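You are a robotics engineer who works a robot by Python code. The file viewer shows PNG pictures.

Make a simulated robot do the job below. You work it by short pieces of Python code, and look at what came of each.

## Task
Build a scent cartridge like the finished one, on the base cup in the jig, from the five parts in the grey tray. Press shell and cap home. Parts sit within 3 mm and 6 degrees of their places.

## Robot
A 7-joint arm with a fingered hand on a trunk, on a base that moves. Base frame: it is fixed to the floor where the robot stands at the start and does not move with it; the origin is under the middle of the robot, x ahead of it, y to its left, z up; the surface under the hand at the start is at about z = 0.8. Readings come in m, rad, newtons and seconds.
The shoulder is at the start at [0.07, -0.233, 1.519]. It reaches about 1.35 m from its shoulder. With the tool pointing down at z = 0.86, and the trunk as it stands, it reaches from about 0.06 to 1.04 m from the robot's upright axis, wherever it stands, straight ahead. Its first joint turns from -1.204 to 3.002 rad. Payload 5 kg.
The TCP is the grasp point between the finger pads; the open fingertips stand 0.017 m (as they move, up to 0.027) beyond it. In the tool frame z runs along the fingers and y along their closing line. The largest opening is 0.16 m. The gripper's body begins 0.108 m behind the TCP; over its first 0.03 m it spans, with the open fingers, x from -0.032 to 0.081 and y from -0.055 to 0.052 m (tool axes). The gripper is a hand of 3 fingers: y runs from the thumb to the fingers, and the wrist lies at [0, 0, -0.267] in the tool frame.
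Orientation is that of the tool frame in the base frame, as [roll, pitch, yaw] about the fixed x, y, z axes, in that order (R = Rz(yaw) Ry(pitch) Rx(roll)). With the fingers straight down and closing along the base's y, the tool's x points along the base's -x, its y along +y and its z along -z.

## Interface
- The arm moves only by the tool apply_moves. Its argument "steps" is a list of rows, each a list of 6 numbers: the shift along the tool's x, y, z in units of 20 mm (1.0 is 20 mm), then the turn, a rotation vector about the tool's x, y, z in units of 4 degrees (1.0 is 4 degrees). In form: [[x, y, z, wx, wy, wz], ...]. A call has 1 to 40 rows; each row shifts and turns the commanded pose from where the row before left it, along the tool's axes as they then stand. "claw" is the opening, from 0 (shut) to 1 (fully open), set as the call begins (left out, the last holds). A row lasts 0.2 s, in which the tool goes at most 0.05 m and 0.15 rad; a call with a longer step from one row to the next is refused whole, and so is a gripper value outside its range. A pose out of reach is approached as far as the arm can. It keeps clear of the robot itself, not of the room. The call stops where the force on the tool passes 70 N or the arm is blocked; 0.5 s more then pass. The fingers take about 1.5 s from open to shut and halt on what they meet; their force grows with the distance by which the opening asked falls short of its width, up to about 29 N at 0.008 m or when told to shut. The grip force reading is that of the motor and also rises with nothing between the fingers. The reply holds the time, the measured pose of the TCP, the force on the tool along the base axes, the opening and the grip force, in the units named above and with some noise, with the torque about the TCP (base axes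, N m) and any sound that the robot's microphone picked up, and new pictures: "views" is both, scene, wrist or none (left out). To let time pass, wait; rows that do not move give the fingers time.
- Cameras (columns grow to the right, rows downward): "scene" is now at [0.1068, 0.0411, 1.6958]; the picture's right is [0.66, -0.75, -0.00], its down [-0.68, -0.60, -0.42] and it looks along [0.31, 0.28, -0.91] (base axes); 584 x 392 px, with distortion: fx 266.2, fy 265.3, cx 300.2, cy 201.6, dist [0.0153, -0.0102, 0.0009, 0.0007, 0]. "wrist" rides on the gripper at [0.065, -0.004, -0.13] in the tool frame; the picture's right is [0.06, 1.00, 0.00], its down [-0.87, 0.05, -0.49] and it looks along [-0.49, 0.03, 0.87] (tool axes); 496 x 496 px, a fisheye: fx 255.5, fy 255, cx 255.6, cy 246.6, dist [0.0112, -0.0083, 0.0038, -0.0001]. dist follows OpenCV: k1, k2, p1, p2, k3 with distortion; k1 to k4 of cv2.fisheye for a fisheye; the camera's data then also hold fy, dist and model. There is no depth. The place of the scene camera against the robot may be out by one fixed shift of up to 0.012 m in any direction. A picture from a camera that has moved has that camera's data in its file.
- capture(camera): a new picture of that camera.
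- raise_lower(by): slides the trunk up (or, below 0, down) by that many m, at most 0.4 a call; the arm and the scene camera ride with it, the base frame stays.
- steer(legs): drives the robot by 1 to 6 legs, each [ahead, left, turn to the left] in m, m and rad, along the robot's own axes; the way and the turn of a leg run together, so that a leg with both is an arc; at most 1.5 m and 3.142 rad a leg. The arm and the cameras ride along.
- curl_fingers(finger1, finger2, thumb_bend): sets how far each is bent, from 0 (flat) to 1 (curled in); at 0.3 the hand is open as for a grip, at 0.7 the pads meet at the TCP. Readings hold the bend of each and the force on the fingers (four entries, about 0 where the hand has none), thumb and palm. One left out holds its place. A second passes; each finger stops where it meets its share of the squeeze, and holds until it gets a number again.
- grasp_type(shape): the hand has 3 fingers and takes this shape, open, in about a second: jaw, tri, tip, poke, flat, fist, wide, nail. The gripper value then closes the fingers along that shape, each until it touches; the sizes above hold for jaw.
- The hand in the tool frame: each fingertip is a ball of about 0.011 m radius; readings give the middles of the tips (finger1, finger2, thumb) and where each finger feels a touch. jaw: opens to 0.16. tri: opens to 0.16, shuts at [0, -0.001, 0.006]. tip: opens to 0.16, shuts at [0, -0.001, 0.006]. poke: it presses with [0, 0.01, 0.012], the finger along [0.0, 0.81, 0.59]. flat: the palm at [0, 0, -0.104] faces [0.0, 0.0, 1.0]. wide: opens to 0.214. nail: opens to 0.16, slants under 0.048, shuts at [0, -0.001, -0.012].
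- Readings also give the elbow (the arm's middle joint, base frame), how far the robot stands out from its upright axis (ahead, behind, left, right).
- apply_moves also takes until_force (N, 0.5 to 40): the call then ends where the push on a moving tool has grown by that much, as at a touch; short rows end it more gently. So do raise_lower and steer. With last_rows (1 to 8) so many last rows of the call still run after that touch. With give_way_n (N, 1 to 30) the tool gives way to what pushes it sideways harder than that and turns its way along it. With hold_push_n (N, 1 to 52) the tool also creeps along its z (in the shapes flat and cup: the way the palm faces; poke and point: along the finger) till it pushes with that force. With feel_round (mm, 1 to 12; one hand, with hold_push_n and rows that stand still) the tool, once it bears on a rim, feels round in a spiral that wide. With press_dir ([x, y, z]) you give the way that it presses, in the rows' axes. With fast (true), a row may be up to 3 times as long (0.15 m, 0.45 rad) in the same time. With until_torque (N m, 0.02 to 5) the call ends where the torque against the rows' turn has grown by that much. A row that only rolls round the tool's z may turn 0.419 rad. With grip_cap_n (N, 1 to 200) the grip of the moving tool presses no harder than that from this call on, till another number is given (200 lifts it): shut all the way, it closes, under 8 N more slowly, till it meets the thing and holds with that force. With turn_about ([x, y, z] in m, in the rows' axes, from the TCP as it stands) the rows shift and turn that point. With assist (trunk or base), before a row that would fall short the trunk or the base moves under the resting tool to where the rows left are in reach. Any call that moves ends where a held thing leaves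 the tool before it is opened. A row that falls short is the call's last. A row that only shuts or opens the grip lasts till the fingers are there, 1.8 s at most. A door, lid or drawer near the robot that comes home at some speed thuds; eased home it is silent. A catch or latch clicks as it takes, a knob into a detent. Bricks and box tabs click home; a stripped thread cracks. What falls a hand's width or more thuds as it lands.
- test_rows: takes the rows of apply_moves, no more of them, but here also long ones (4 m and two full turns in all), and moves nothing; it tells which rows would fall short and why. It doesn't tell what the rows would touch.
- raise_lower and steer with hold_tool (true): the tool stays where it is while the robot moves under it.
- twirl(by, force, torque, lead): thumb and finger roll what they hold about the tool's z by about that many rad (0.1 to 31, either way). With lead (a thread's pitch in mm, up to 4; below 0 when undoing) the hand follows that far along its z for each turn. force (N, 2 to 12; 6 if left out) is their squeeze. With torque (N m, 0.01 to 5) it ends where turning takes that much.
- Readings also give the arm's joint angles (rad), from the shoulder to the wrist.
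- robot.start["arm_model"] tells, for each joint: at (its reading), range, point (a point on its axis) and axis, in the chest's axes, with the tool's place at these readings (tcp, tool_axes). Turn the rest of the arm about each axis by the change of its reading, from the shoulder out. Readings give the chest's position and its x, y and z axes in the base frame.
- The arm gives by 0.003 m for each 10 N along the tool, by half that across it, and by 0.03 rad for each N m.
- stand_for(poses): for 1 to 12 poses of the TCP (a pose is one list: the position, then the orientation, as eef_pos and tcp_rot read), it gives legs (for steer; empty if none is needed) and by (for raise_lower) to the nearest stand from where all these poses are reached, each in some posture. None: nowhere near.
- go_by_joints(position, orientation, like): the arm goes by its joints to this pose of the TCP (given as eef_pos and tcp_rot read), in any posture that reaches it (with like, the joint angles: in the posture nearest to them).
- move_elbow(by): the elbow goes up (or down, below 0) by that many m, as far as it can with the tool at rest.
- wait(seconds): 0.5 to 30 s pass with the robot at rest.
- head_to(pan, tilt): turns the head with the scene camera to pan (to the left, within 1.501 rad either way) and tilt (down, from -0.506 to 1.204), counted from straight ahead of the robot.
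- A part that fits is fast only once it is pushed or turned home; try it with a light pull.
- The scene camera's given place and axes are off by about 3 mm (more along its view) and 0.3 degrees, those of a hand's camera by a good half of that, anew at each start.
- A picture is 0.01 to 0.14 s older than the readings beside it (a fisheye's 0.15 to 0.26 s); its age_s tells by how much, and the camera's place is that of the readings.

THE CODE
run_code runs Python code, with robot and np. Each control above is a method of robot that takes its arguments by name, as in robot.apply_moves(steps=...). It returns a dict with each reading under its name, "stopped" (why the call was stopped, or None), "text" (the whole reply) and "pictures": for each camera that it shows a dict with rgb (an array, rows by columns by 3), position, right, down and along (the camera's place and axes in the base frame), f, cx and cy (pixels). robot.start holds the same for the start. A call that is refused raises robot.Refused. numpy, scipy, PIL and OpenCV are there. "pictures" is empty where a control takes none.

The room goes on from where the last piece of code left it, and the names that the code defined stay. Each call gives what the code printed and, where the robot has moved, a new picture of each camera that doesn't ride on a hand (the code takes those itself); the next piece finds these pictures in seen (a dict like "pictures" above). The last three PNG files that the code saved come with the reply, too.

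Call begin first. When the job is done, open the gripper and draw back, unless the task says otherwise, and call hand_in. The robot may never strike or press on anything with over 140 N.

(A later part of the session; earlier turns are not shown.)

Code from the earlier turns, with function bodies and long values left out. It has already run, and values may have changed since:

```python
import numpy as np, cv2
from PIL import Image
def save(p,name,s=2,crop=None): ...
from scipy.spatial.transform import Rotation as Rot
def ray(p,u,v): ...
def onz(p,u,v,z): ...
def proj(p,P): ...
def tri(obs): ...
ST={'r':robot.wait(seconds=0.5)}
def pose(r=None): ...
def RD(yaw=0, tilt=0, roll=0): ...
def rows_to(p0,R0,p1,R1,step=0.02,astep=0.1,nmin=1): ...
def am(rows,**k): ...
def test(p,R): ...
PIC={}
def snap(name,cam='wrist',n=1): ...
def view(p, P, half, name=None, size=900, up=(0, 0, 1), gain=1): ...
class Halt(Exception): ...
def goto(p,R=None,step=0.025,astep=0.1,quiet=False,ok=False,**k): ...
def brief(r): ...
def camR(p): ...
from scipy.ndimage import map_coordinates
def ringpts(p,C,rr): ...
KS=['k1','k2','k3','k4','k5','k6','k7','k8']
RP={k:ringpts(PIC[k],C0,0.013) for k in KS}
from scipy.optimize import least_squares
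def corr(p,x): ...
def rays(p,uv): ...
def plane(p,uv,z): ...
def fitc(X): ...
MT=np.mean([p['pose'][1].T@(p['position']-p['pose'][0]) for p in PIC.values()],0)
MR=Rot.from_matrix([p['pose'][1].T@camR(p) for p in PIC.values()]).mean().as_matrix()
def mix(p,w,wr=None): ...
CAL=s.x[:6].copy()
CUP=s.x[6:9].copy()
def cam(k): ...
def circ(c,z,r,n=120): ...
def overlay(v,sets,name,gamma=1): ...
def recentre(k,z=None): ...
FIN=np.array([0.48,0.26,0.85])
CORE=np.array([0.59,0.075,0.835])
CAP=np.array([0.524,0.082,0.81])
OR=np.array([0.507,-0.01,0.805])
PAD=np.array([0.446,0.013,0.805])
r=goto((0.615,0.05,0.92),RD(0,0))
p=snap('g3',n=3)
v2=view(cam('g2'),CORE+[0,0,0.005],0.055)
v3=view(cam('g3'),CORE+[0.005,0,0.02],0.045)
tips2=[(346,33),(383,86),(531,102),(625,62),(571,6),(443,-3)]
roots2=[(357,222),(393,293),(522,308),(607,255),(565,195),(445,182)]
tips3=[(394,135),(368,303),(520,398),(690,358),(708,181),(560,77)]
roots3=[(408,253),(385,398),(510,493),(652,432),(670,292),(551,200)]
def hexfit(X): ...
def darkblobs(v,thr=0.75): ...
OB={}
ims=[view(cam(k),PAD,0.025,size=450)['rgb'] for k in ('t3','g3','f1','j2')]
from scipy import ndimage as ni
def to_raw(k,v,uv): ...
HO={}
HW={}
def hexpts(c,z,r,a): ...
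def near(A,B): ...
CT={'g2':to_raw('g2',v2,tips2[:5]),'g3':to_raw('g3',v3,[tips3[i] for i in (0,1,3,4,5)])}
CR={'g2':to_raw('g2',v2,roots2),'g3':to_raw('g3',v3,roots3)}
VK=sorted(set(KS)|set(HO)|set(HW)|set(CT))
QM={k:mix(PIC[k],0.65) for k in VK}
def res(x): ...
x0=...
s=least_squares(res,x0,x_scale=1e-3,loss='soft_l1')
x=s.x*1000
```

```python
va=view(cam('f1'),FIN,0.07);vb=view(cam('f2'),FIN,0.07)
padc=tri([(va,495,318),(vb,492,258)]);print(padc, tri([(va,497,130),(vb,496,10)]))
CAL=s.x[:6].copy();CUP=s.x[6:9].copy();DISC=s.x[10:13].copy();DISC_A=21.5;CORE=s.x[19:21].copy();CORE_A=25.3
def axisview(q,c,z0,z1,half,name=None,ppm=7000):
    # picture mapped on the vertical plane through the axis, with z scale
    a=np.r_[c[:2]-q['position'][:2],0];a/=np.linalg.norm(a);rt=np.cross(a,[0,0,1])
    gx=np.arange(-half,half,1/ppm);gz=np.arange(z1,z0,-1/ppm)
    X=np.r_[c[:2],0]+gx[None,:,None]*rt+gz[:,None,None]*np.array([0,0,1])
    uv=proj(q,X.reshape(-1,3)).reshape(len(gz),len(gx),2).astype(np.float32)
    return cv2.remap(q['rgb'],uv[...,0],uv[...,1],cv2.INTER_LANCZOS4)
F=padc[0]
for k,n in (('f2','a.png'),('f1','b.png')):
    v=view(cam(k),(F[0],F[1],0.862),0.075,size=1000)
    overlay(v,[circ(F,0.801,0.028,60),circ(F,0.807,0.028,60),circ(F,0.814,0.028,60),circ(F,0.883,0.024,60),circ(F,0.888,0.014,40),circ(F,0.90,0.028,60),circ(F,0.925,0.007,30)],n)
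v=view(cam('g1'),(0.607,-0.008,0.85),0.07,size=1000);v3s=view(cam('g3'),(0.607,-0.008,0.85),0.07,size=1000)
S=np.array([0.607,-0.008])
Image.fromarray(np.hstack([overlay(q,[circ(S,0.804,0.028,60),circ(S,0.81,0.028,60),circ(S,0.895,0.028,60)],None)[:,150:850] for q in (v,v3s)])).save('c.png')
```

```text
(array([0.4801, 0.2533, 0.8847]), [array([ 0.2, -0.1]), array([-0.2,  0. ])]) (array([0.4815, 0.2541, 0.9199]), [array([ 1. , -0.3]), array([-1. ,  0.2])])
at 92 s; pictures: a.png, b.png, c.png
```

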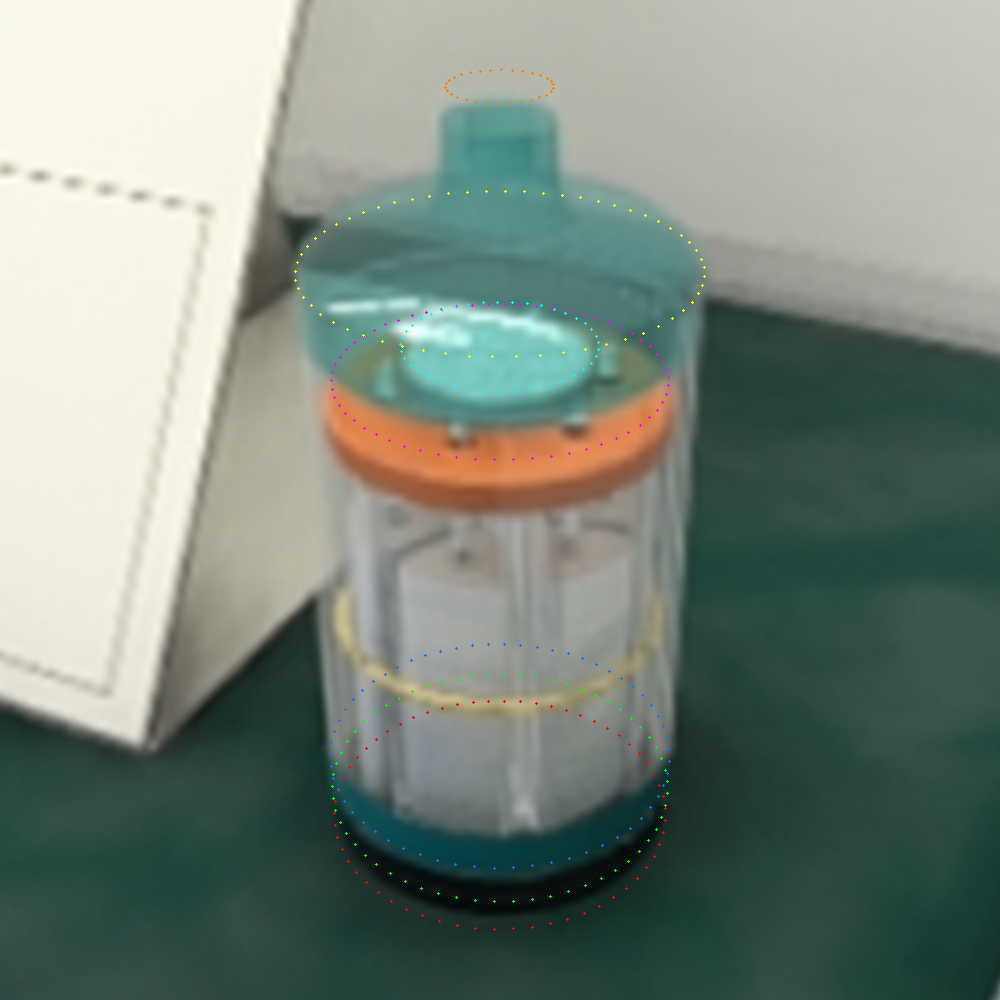

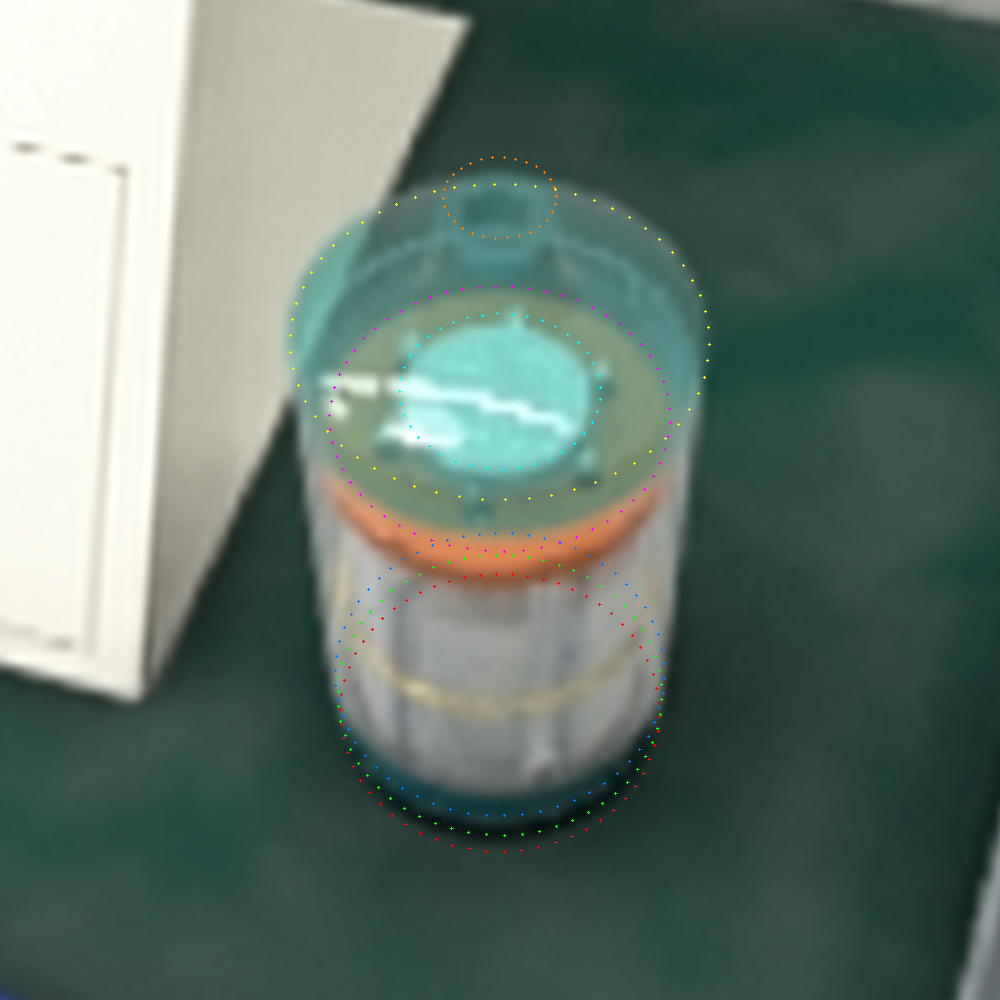

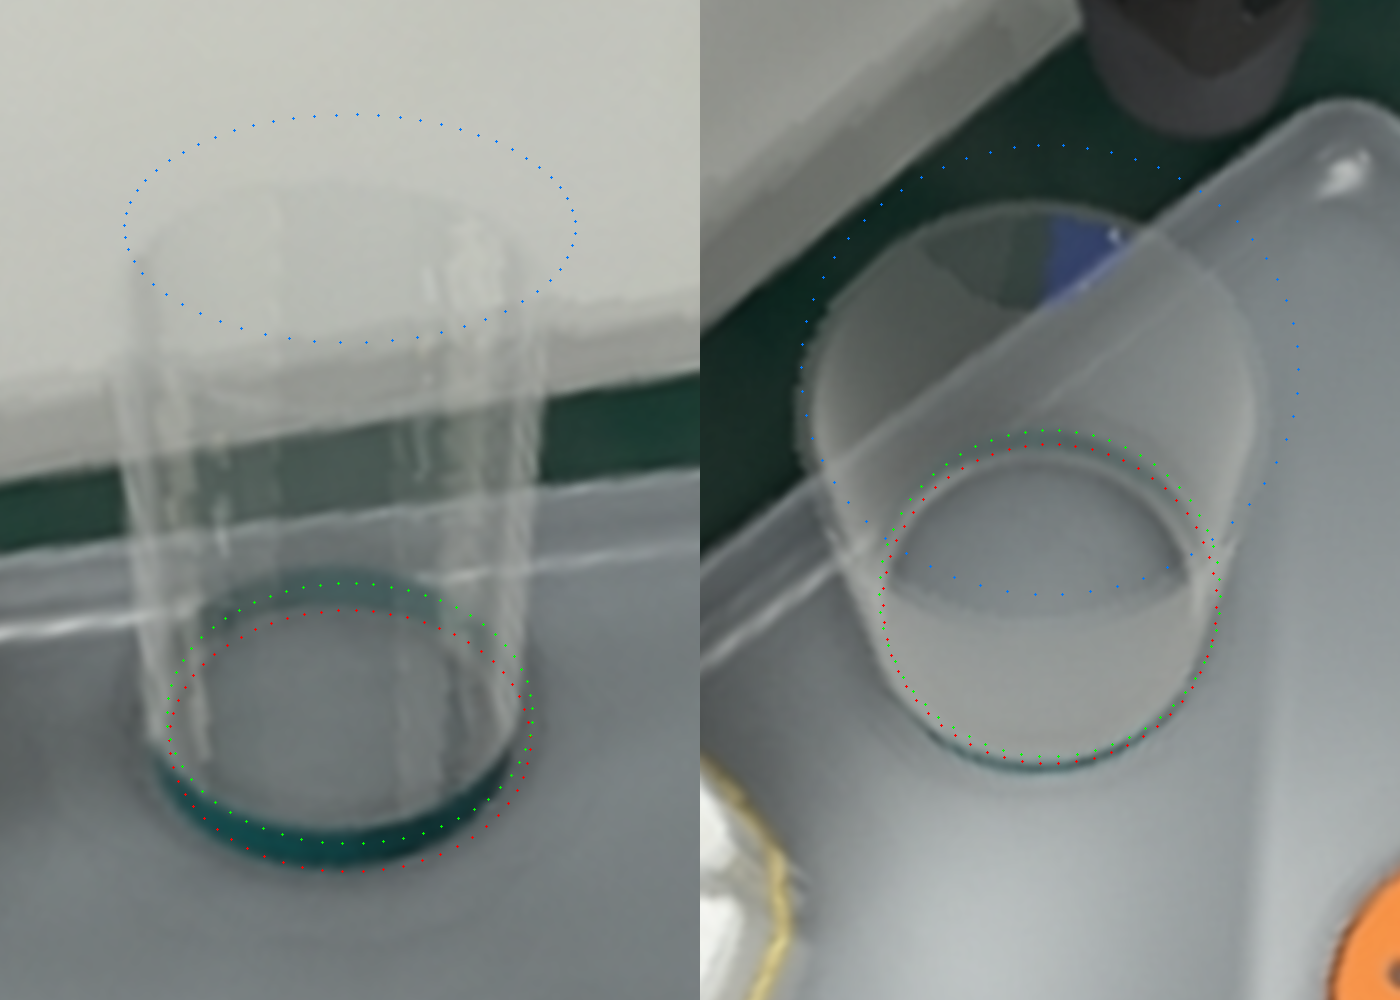

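```python
goto((0.50,0.05,0.98),RD(0,0))
Z=[[0]*6]
tiles=[]
for sh in ('jaw','tri','tip','nail'):
    r=robot.grasp_type(shape=sh)
    for c in (0.5,0.4,0.3,0.2,0.1):
        r=am(Z*3,claw=c);print(sh,c,r['width'],r['bend'],(np.array(r['fingertips'])*1000).round(1).tolist())
        if c==0.3:
            tiles.append(snap('h_'+sh)['rgb'])
Image.fromarray(np.vstack([np.hstack(tiles[:2]),np.hstack(tiles[2:])])).save('a.png')
```

```text
t 94.4 p [0.5003 0.0486 0.9801] rot [179.7  -0.2 179.7] F [0.9, 0.2, -0.2] T [-0.01, 0.01, 0.01] w 0.1599 ff 0.0 elb [ 0.12 -0.06  1.51] stop None []
jaw 0.5 0.0787 [0.5, 0.5, 0.5] [[14.7, 50.7, 5.6], [-14.7, 50.0, 5.8], [-0.1, -51.3, 4.6]]
jaw 0.4 0.0641 [0.54, 0.54, 0.54] [[14.5, 42.5, 5.3], [-15.5, 43.1, 5.9], [0.2, -43.8, 5.4]]
jaw 0.3 0.0466 [0.58, 0.58, 0.58] [[15.4, 34.1, 5.9], [-15.4, 34.2, 5.9], [0.2, -36.5, 4.7]]
jaw 0.2 0.0312 [0.62, 0.62, 0.62] [[15.3, 26.9, 6.7], [-15.2, 26.9, 6.6], [-0.2, -27.8, 5.7]]
jaw 0.1 0.0167 [0.66, 0.66, 0.66] [[13.9, 17.5, 5.6], [-14.8, 17.9, 6.2], [0.0, -18.7, 3.8]]
tri 0.5 0.0788 [0.5, 0.5, 0.5] [[15.6, 49.8, 6.2], [-15.6, 50.3, 5.9], [-0.4, -51.4, 5.1]]
tri 0.4 0.0636 [0.54, 0.54, 0.54] [[14.9, 41.8, 7.3], [-15.1, 42.0, 5.6], [-0.4, -44.7, 5.0]]
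tri 0.3 0.0467 [0.58, 0.58, 0.58] [[15.5, 33.9, 6.6], [-15.3, 33.4, 7.0], [0.2, -35.8, 4.9]]
tri 0.2 0.031 [0.62, 0.62, 0.62] [[14.9, 26.6, 6.8], [-15.4, 27.2, 7.2], [0.2, -28.7, 5.1]]
tri 0.1 0.0156 [0.66, 0.66, 0.66] [[14.7, 17.1, 5.9], [-14.8, 18.4, 6.5], [-0.2, -19.3, 3.7]]
tip 0.5 0.08 [0.5, 0.5, 0.5] [[15.7, 49.7, 5.6], [-15.1, 49.7, 5.7], [-0.2, -52.5, 4.5]]
tip 0.4 0.0639 [0.54, 0.54, 0.54] [[15.8, 41.8, 6.2], [-14.3, 41.9, 5.5], [0.5, -43.4, 5.5]]
tip 0.3 0.0467 [0.58, 0.58, 0.59] [[15.1, 34.8, 7.4], [-15.6, 34.9, 7.4], [0.6, -36.3, 4.0]]
tip 0.2 0.0313 [0.62, 0.62, 0.62] [[15.0, 25.5, 7.3], [-15.0, 26.5, 7.6], [-0.1, -27.7, 4.7]]
tip 0.1 0.0152 [0.67, 0.67, 0.66] [[14.9, 17.6, 5.9], [-16.0, 17.3, 6.1], [0.6, -19.8, 4.1]]
nail 0.5 0.0793 [0.5, 0.5, 0.5] [[14.8, 50.0, 6.6], [-14.9, 50.7, 6.8], [0.1, -51.7, 5.4]]
nail 0.4 0.0639 [0.56, 0.56, 0.46] [[15.5, 41.2, 0.5], [-15.6, 40.5, 1.0], [0.6, -42.9, -1.3]]
nail 0.3 0.0485 [0.62, 0.62, 0.46] [[15.0, 34.1, -12.2], [-14.7, 33.7, -12.0], [-0.5, -36.2, -12.5]]
nail 0.2 0.0301 [0.67, 0.67, 0.52] [[15.3, 26.0, -12.3], [-15.3, 25.0, -12.3], [0.2, -28.0, -12.9]]
nail 0.1 0.0145 [0.72, 0.72, 0.57] [[15.1, 18.2, -11.5], [-14.7, 17.5, -11.3], [-0.2, -18.9, -13.2]]
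at 133 s; pictures: scene, a.png
```

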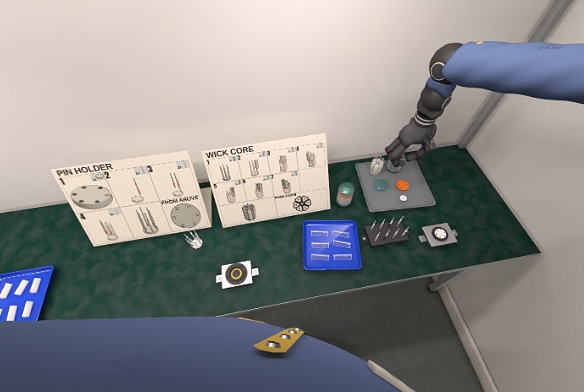

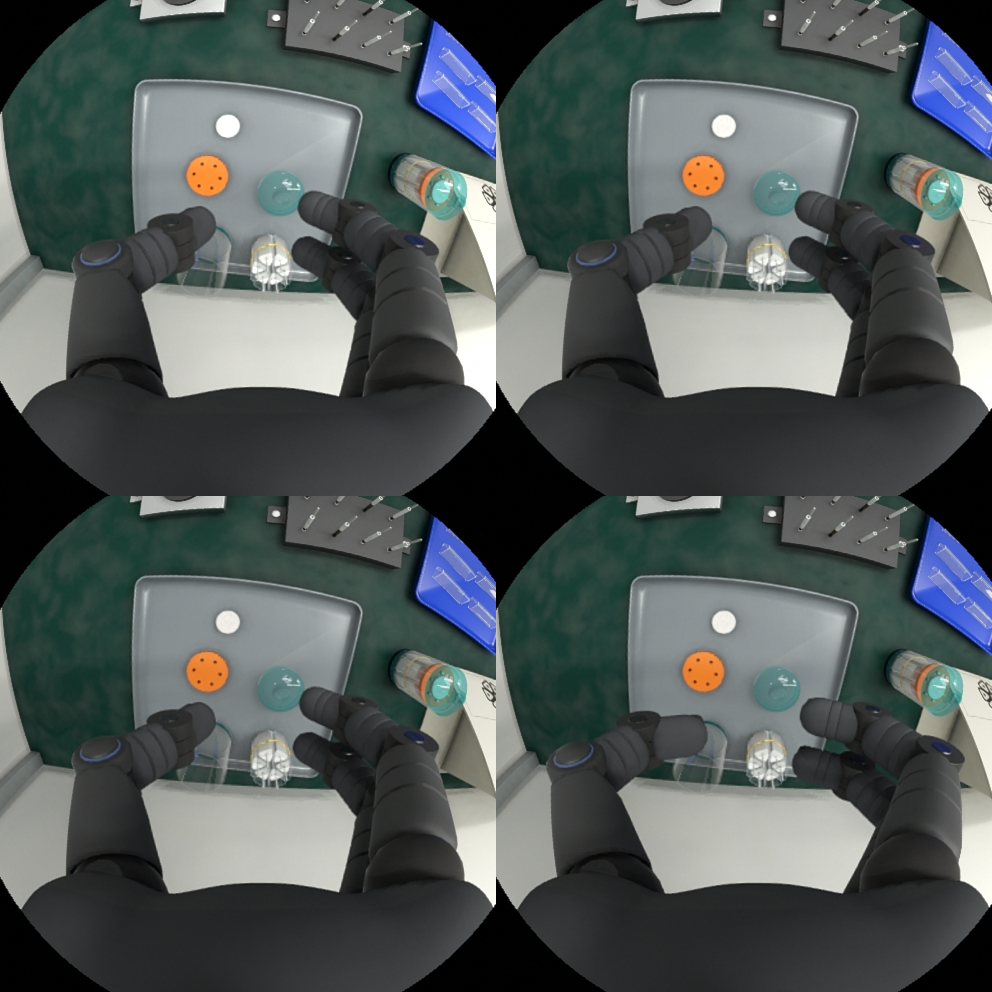

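```python
r=robot.grasp_type(shape='jaw');ST['r']=r
import matplotlib
ims=[]
for k in ('g3','g2','t3'):
    q=cam(k);xs=np.arange(0.66,0.80,0.0002);ys=np.arange(0.13,0.17,0.0002)
    X=np.stack(np.broadcast_arrays(xs[None,:],ys[:,None],0.803),2)
    uv=proj(q,X.reshape(-1,3)).reshape(len(ys),len(xs),2).astype(np.float32)
    im=cv2.remap(q['rgb'],uv[...,0],uv[...,1],cv2.INTER_CUBIC);ims.append(im);print(k,q['position'])
Image.fromarray(np.vstack(ims)).save('a.png')
```

```text
Traceback (most recent call last):
  File "code25", line 3, in <module>
    import matplotlib
ModuleNotFoundError: No module named 'matplotlib'
at 134 s; pictures: scene
```

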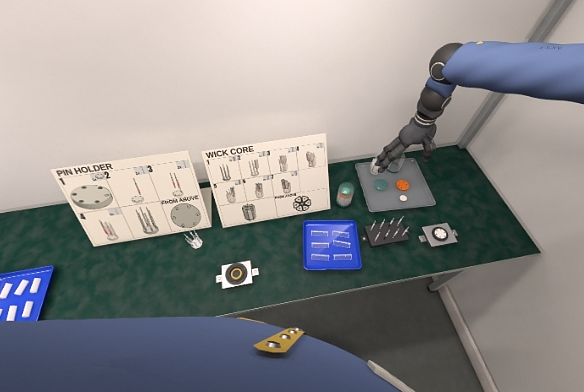

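```python
ims=[]
for k in ('g3','g2','t3'):
    q=cam(k);xs=np.arange(0.66,0.80,0.0002);ys=np.arange(0.13,0.17,0.0002)
    X=np.stack(np.broadcast_arrays(xs[None,:],ys[:,None],0.803),2)
    uv=proj(q,X.reshape(-1,3)).reshape(len(ys),len(xs),2).astype(np.float32)
    im=cv2.remap(q['rgb'],uv[...,0],uv[...,1],cv2.INTER_CUBIC);ims.append(im);print(k,q['position'])
Image.fromarray(np.vstack(ims)).save('a.png')
print(r['text'])
```

```text
g3 [0.5523 0.0462 1.0511]
g2 [0.4463 0.0548 0.9542]
t3 [0.4257 0.1226 1.0951]
time_s: 133.6
eef_pos: [0.499, 0.0491, 0.9805]
tcp_rot: [3.136, -0.003, 3.136]
force: [-1.2, 0.2, -0.5]
ft_torque: [0.04, -0.04, 0.02]
width: 0.1527
finger_force: 0.1
shape: jaw
bend: [0.31, 0.31, 0.32]
finger forces: [0.0, 0.1, 0.0, 0.1, 0.1, 0.1]
fingertips: [[0.0155, 0.0893, 0.0071], [-0.0146, 0.0889, 0.0073], [0.0002, -0.0884, 0.0065]]
joint angles: [1.58, 0.3, -1.997, 1.351, -1.159, 0.098, 0.469]
elbow: [0.1182, -0.0635, 1.5132]
trunk travel left (down, up): [-0.915, 0.025]
robot x, y, heading: [-0.1798, 0.5884, -0.602]
stands out: [0.933, 0.28, 0.28, 0.469]
chest position: [-0.1736, 0.581, 1.5226]
chest axes: [[0.8231, -0.5678, -0.0056], [0.5679, 0.8231, 0.0026], [0.0031, -0.0053, 1.0]]
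head pan, tilt: [0.4, 0.998]
stops so far: 3
at 134 s; pictures: a.png
```

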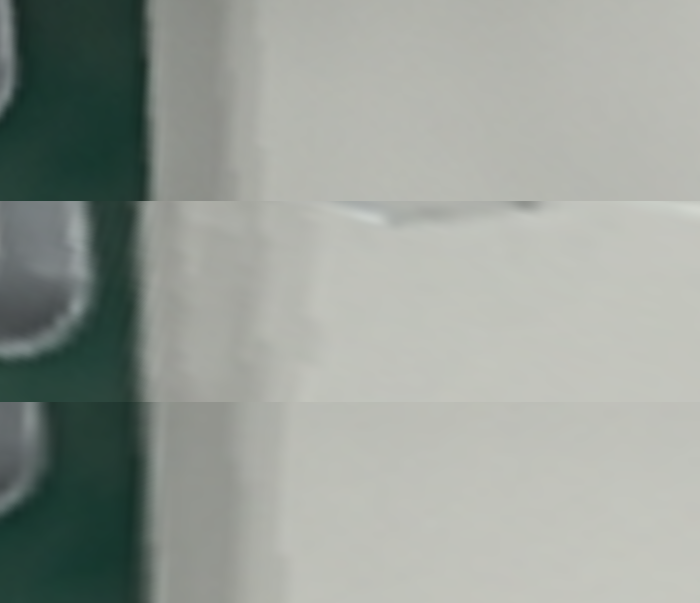

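```python
def mv(d,step=0.01,rot=None,ok=False,quiet=False,pre=0,post=0,**k):
    p0,R0=pose();R1=R0 if rot is None else Rot.from_rotvec(np.radians(rot)).as_matrix()@R0
    rows=Z*pre+rows_to(p0,R0,p0+np.array(d,float),R1,step,0.05)+Z*post
    assert len(rows)<=40,len(rows)
    r=am(rows,**k)
    if not quiet or r['stopped']:brief(r)
    if r['stopped'] and not ok: raise Halt(r['stopped'])
    return r
def tips(r=None):
    r=r or ST['r'];print('tips',(np.array(r['fingertips'])*1000).round(1).tolist(),'ff',r['finger forces'],'w',r['width'])
def toolpose(k):
    q=cam(k);p=mix(PIC[k],0.65);R=camR(p)@MR.T;return p['position']-R@MT,R
am(Z*3,claw=0.42)
Rg=RD(55.3)
tgt=np.r_[CORE,0]-Rg@[0,0.001,0]
goto((0.56,0.07,0.96),Rg)
r=goto((tgt[0],tgt[1],0.925),Rg,step=0.015);print(r['joint angles'])
p=snap('c1',n=3);save(p,'a.png')
v=view(cam('c1'),(*CORE,0.86),0.045);overlay(v,[hexpts(CORE,0.8845,0.0161,CORE_A),hexpts(CORE,0.8587,0.0161,CORE_A)],'b.png');print(toolpose('c1')[0],tgt)
```

```text
t 138.7 p [0.5625 0.0698 0.961 ] rot [-179.9   -0.1 -124.3] F [0.5, -0.6, -0.4] T [-0.01, 0.01, -0.01] w 0.0668 ff 0.1 elb [0.18 0.01 1.54] stop None []
t 140.1 p [0.6084 0.0736 0.9227] rot [ 179.9   -0.1 -124.8] F [-0.4, -0.7, 1.5] T [-0.02, -0.01, -0.02] w 0.0669 ff 0.1 elb [0.22 0.05 1.48] stop None []
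[1.552, 0.028, -2.189, 0.965, -1.033, 0.314, -0.534]
[0.6082 0.0739 0.9229] [0.6094 0.0738 0.    ]
at 141 s; pictures: scene, a.png, b.png
```

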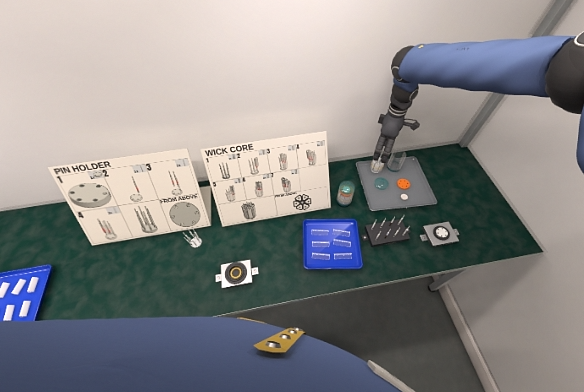

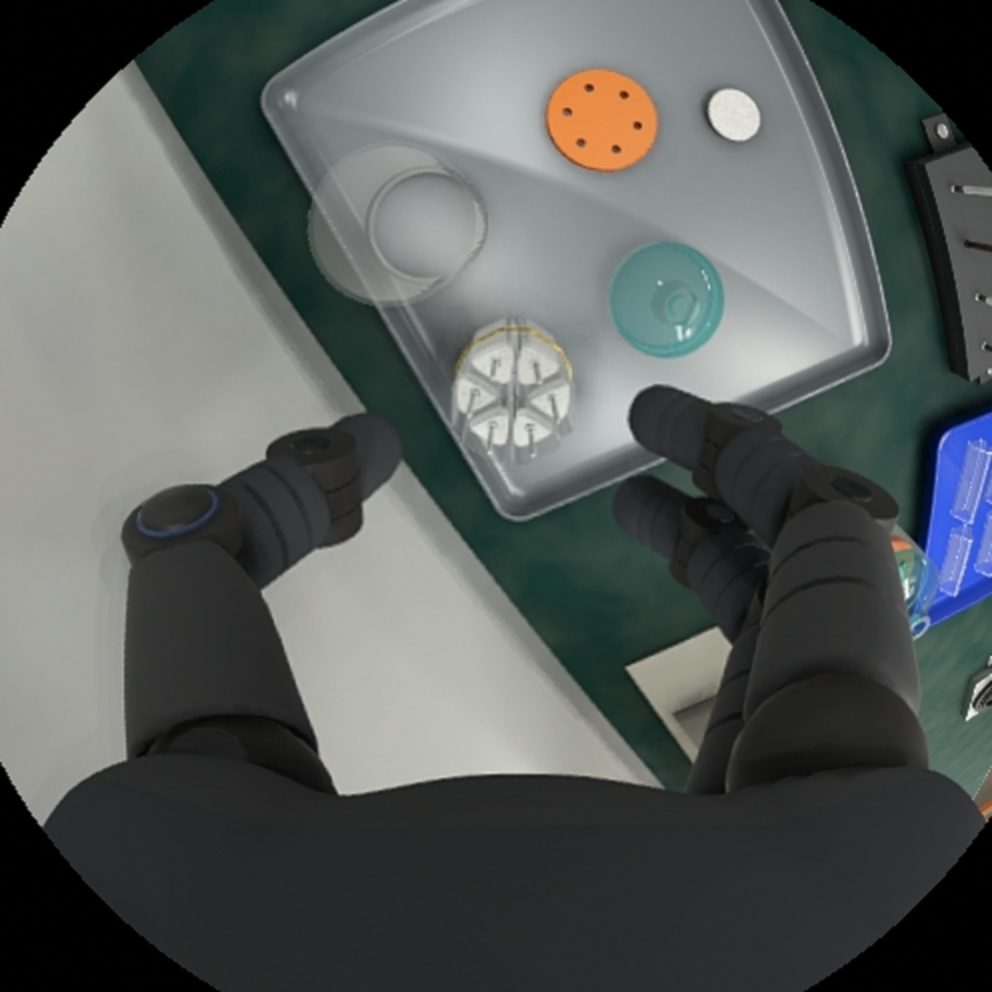

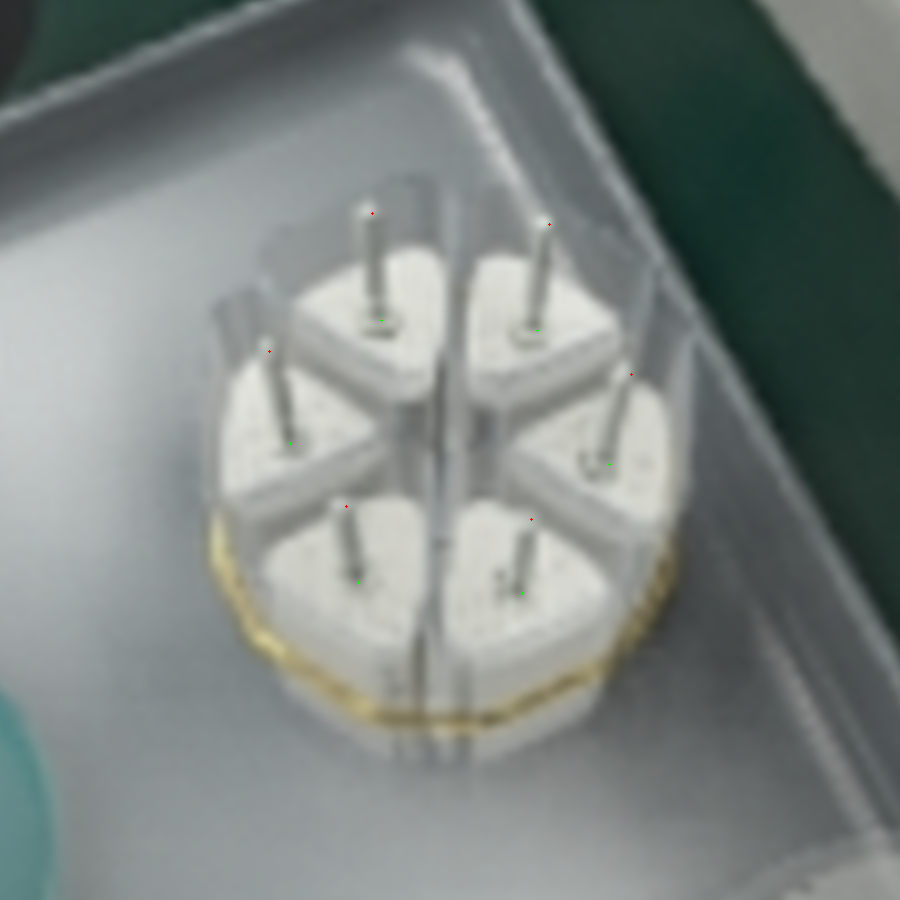

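```python
p0=toolpose('c1')[0]
mv([tgt[0]-p0[0]-0.0002,tgt[1]-p0[1]+0.0002,0.858-p0[2]],step=0.006,until_force=4)
p=snap('c2',n=2);save(p,'a.png')
r=am(Z*6,claw=0.0,grip_cap_n=10);brief(r);tips()
p=snap('c3',n=3);save(p,'b.png');print(ST['r']['text'])
```

```text
t 143.7 p [0.6116 0.0752 0.8584] rot [ 179.9   -0.1 -124.8] F [-0.1, 1.2, -0.8] T [0.01, -0.01, 0.01] w 0.0669 ff 0.2 elb [0.23 0.07 1.43] stop None []
t 146.6 p [0.6115 0.075  0.8586] rot [-180.    -0.1 -124.8] F [0.3, 0.7, -1.1] T [0.01, 0.02, -0.01] w 0.0403 ff 10.4 elb [0.23 0.07 1.43] stop None []
tips [[15.3, 29.4, 6.1], [-15.0, 29.5, 6.1], [0.3, -32.0, 5.0]] ff [4.5, 3.8, 0.1, 0.0, 8.8, 0.0] w 0.0403
time_s: 147.1
eef_pos: [0.6116, 0.075, 0.8586]
tcp_rot: [-3.141, -0.002, -2.179]
force: [0.0, 0.8, 0.5]
mean force: [0.12, -0.06, -0.83]
ft_torque: [0.0, -0.03, -0.01]
width: 0.0403
finger_force: 10.5
shape: jaw
bend: [0.6, 0.61, 0.6]
finger forces: [4.5, 3.8, 0.1, 0.0, 8.8, 0.0]
fingertips: [[0.0153, 0.0294, 0.0061], [-0.015, 0.0295, 0.0061], [0.0003, -0.032, 0.005]]
touch: [[0.0113, 0.0228, 0.0057], [-0.0106, 0.0211, 0.0061], [-0.0009, -0.0228, 0.0046]]
joint angles: [1.463, -0.014, -2.217, 0.848, -0.991, 0.312, -0.571]
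elbow: [0.2293, 0.0725, 1.4295]
trunk travel left (down, up): [-0.903, 0.037]
robot x, y, heading: [-0.1798, 0.5884, -0.602]
stands out: [1.024, 0.28, 0.28, 0.317]
chest position: [-0.1715, 0.5815, 1.5134]
chest axes: [[0.8231, -0.5678, -0.0059], [0.5679, 0.8231, 0.0015], [0.004, -0.0046, 1.0]]
head pan, tilt: [0.4, 0.998]
stops so far: 3
at 147 s; pictures: scene, a.png, b.png
```

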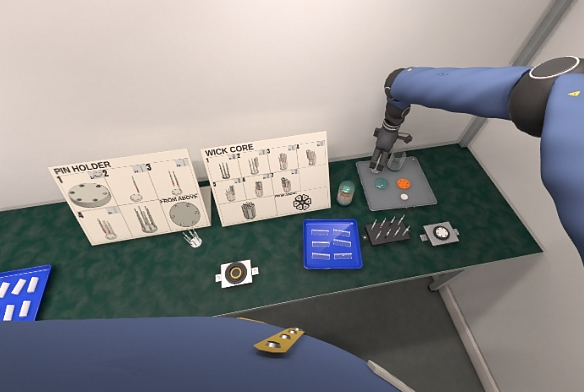

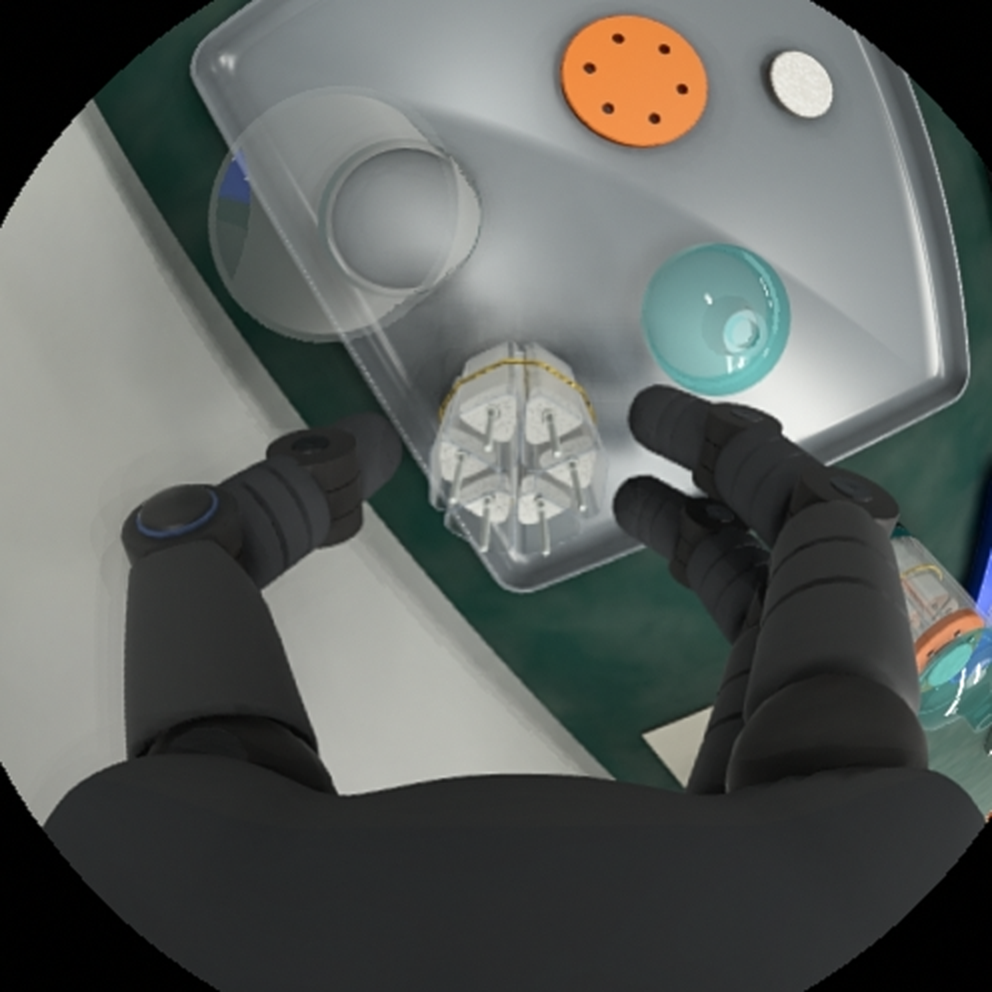

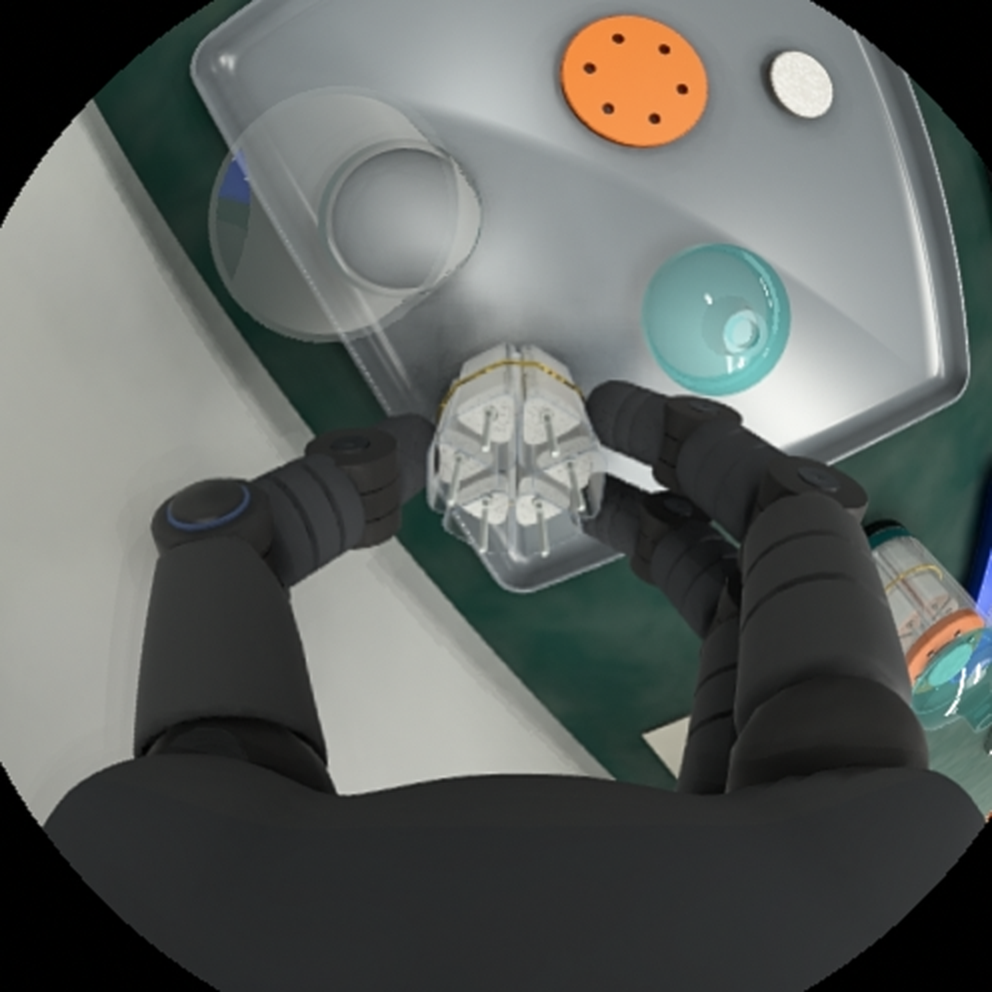

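```python
mv([0,0,0.03],step=0.006);mv([-0.01,0,0.10],step=0.015);tips()
goto((0.34,0.10,0.99),RD(40),step=0.02)
goto((0.28,0.45,0.99),RD(30),step=0.02)
r=goto((CUP[0],CUP[1],0.92),RD(30),step=0.02);print(r['joint angles']);tips()
p=snap('c4',n=3);save(p,'a.png')
```

```text
t 148.7 p [0.6099 0.0755 0.8903] rot [-180.    -0.1 -124.8] F [0.2, -0.2, -1.0] T [0.0, 0.02, 0.04] w 0.0403 ff 10.6 elb [0.22 0.06 1.46] stop None []
t 150.7 p [0.5993 0.0735 0.991 ] rot [-180.    -0.1 -124.8] F [0.2, -1.1, -1.9] T [0.03, 0.0, 0.01] w 0.0403 ff 10.3 elb [0.2  0.03 1.53] stop None []
tips [[15.3, 29.4, 6.1], [-15.0, 29.5, 6.1], [0.3, -32.0, 5.0]] ff [4.6, 3.9, 0.1, 0.0, 8.8, 0.1] w 0.0403
t 154.0 p [0.3412 0.1018 0.985 ] rot [ 179.9    0.  -139.8] F [0.2, 0.1, -0.4] T [0.02, -0.01, 0.02] w 0.0401 ff 10.4 elb [ 0.04 -0.13  1.54] stop None []
t 158.7 p [0.282  0.4508 0.9925] rot [ 179.9    0.3 -150.3] F [-0.7, 0.3, -0.5] T [0.0, -0.03, -0.03] w 0.0401 ff 10.5 elb [0.23 0.07 1.52] stop None []
t 162.2 p [0.2716 0.6928 0.9183] rot [-179.8   -0.2 -149.8] F [-0.8, 0.4, -1.1] T [-0.02, 0.02, -0.01] w 0.0399 ff 9.5 elb [0.29 0.29 1.4 ] stop None []
[1.368, -0.414, -1.983, 1.785, -1.295, -0.251, 1.073]
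tips [[15.3, 29.4, 6.1], [-15.0, 29.5, 6.1], [0.3, -32.0, 5.0]] ff [4.9, 4.1, 0.0, 0.0, 8.7, 0.0] w 0.0399
at 163 s; pictures: scene, a.png
```

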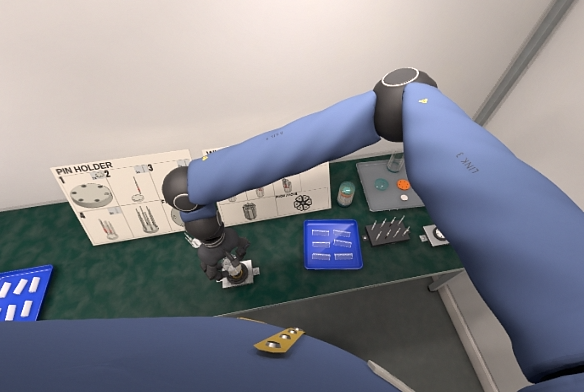

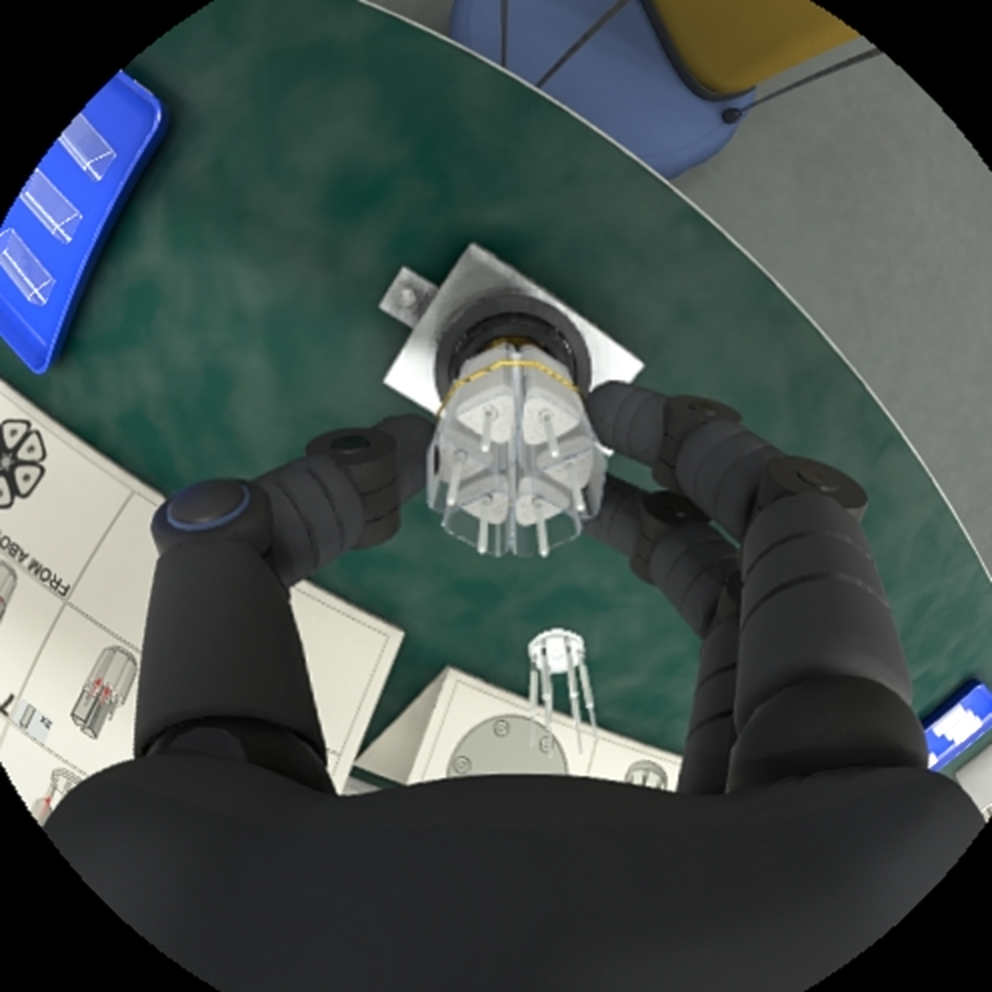

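```python
def toolcam(k):
    # camera of picture k expressed in the tool frame
    q=dict(PIC[k]);q['position']=MT.copy();q['right'],q['down'],q['along']=MR.T;return corr(q,CAL)
t2,R2=toolpose('c2');print(t2,R2.T@(np.r_[CORE,0.8587]-t2)*1000,R2.T@(np.r_[CORE,0.805]-t2)*1000,R2[2])
vs=[view(toolcam(k),(0,0,0.005),0.04,size=800,up=(0,0,-1)) for k in ('c2','c4')]
H=lambda z:(hexpts(CORE,z,0.0161,CORE_A)-t2)@R2
Image.fromarray(np.hstack([overlay(v,[H(0.8845),H(0.8587),(circ(CORE,0.805,0.02)-t2)@R2],None) for v in vs])).save('a.png')
v=view(cam('c4'),CUP,0.06);overlay(v,[circ(CUP,0.8305,0.0205,60),circ(CUP,0.8305,0.0247,60),circ(CUP,0.826,0.0285,60),circ(CUP,0.826,0.0358,60)],'b.png',0.7)
```

```text
[0.6113 0.0754 0.859 ] [2.4363 1.7017 0.3004] [ 2.3306  1.6846 54.0003] [ 0.002   0.0003 -1.    ]
at 163 s; pictures: a.png, b.png
```

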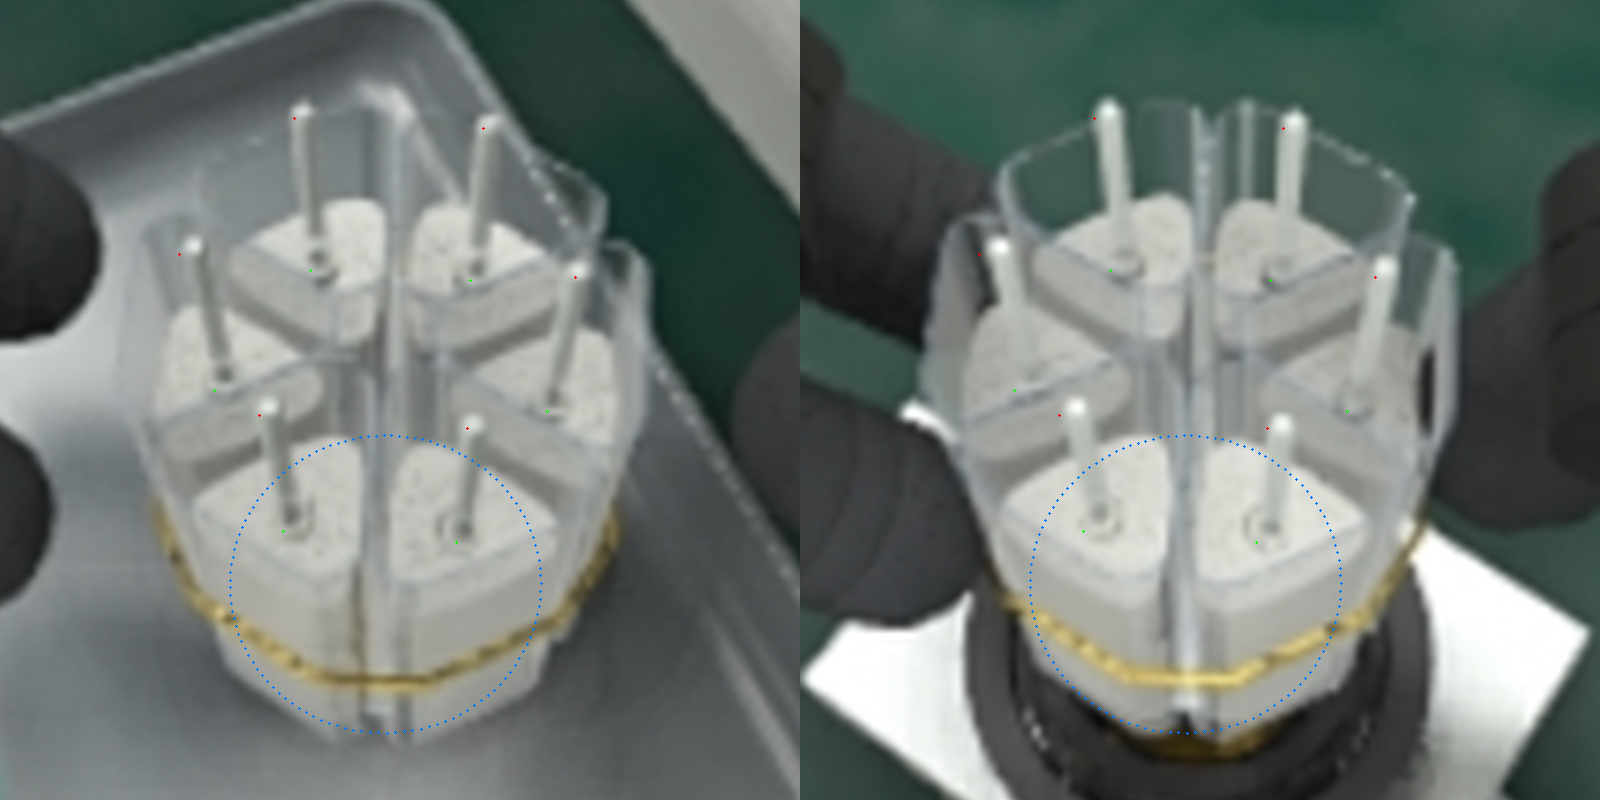

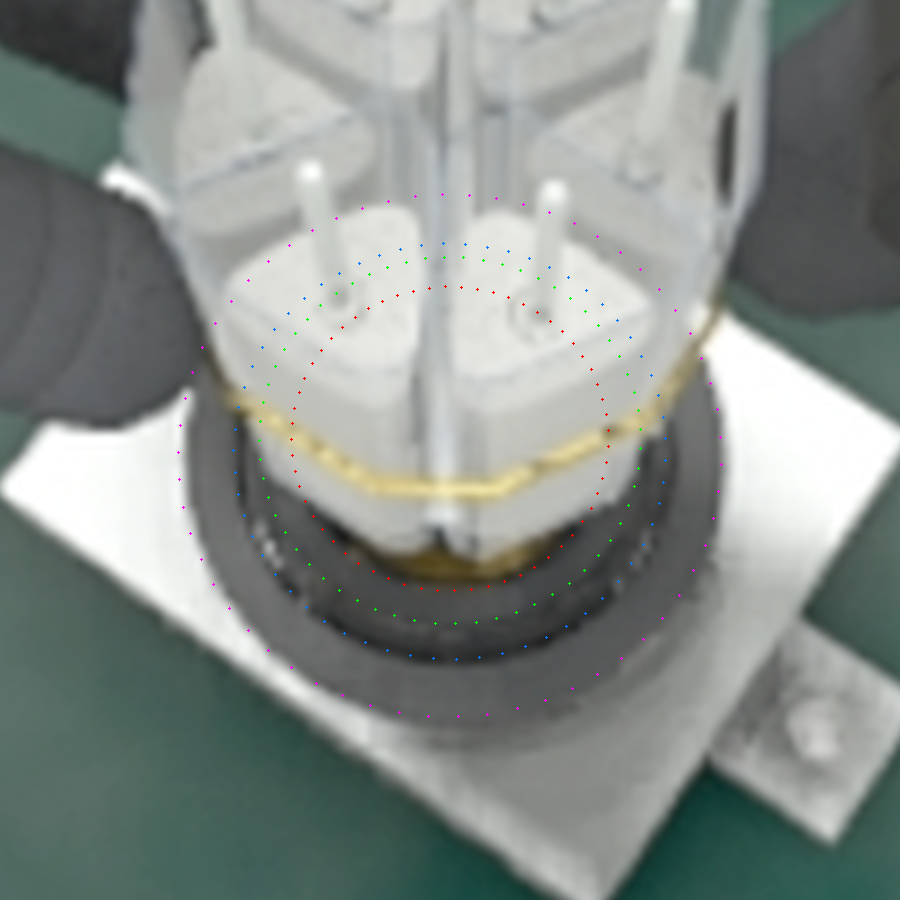

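```python
def fithex(v,uv,x0,r=0.01613):
    uv=np.array(uv,float)
    s=least_squares(lambda x:near(uv,proj(v,hexpts(x[:2],x[2],r,x[3]*1000))),x0,x_scale=1e-3);return s.x*1000,np.abs(s.fun).max()
print(fithex(vs[1],[(309,108),(494,122),(587,267),(481,424),(276,407),(199,246)],[0,0,-0.025,0.03]))
print(fithex(vs[0],[(303,110),(491,125),(582,267),(476,424),(269,407),(194,246)],[0,0,-0.025,0.03]))
def edgepts(q,c,z,r,angs,w=0.003,sign=1,chan=None):
    im=q['rgb'].astype(float);g=im.mean(2) if chan is None else chan(im);out=[]
    for a in np.radians(angs):
        s=np.arange(r-w,r+w,0.00005);X=np.stack([c[0]+s*np.cos(a),c[1]+s*np.sin(a),np.full(len(s),z)],1);uv=proj(q,X)
        f=map_coordinates(g,[uv[:,1],uv[:,0]],order=3);d=sign*np.gradient(ni.gaussian_filter1d(f,3));j=np.argmax(d)
        out.append([*X[j],d[j]])
    return np.array(out)
# reference: jig ring silhouette in earlier unobstructed views
for k in ('k2','k6','k5','k7'):
    q=cam(k);c=fitc(plane(q,RP[k],CUP[2]));E=edgepts(q,c,0.826,0.036,np.arange(0,360,5));E=E[E[:,3]>2];print(k,(fitc(E)-np.r_[c[:2],0])*1000,len(E))
def cupfix(k,angs,z=0.826,r=0.0358):
    q=cam(k);E=edgepts(q,CUP,z,r,angs);E=E[E[:,3]>0.8]
    s=least_squares(lambda c:np.hypot(E[:,0]-c[0],E[:,1]-c[1])-r,CUP[:2],loss='soft_l1',f_scale=2e-4,x_scale=1e-3)
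    return s.x,fitc(E),len(E)
print(cupfix('c4',210+np.arange(-90,91,4)),CUP,toolpose('c4'))
```

```text
(array([  1.3017,   0.6028, -24.8147,  29.8533]), np.float64(5.169862953586687))
(array([  1.3266,   1.0251, -24.6776,  29.9756]), np.float64(4.317787999745235))
k2 [-0.2693 -0.0134 35.7378] 68
k6 [-0.6902 -0.0854 36.004 ] 65
k5 [-0.14   -0.2292 35.6768] 62
k7 [-0.2279  0.3328 35.8453] 69
(array([0.2711, 0.6926]), array([0.2709, 0.6925, 0.0356]), 36) [0.2715 0.6938 0.8235] (array([0.2715, 0.6931, 0.9184]), array([[-0.8646, -0.5025, -0.0009],
       [-0.5025,  0.8646, -0.005 ],
       [ 0.0032, -0.0038, -1.    ]]))
at 163 s; pictures: none, as the robot has not moved
```

```python
def level(R):
    z=R[:,2];return np.degrees(np.cross(z,[0,0,-1.]))
cb=np.array([0.0012,0.00055,0.054])
t,R=toolpose('c4');c=cupfix('c4',210+np.arange(-90,91,4))[0]+[0.0003,0]
rot=level(R)*0.7;Rn=Rot.from_rotvec(np.radians(rot)).as_matrix()@R
d=np.r_[c,0.835]-(t+Rn@cb);print(d,rot)
mv(d,step=0.006,rot=rot,until_force=3)
p=snap('c5',n=3)
t,R=toolpose('c5');c=cupfix('c5',210+np.arange(-90,91,4));print(c,t+R@cb,level(R))
v=view(cam('c5'),CUP+[0,0,0.015],0.05);overlay(v,[circ(c[0],0.8305,0.0205,60),circ(c[0],0.8305,0.0247,60),circ(c[0],0.826,0.0285,60),circ(c[0],0.826,0.0358,60)],'b.png',0.7)
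```

```text
[ 0.0012 -0.0003 -0.0294] [ 0.1986 -0.0351  0.    ]
t 164.3 p [0.2725 0.6921 0.8876] rot [-179.8   -0.3 -149.8] F [-0.1, -0.4, -0.6] T [0.0, -0.01, 0.02] w 0.0399 ff 9.7 elb [0.29 0.29 1.39] stop None []
(array([0.2708, 0.6932]), array([0.2704, 0.6929, 0.0355]), 33) [0.2713 0.6917 0.8343] [ 0.3206 -0.0592  0.    ]
at 165 s; pictures: scene, b.png
```

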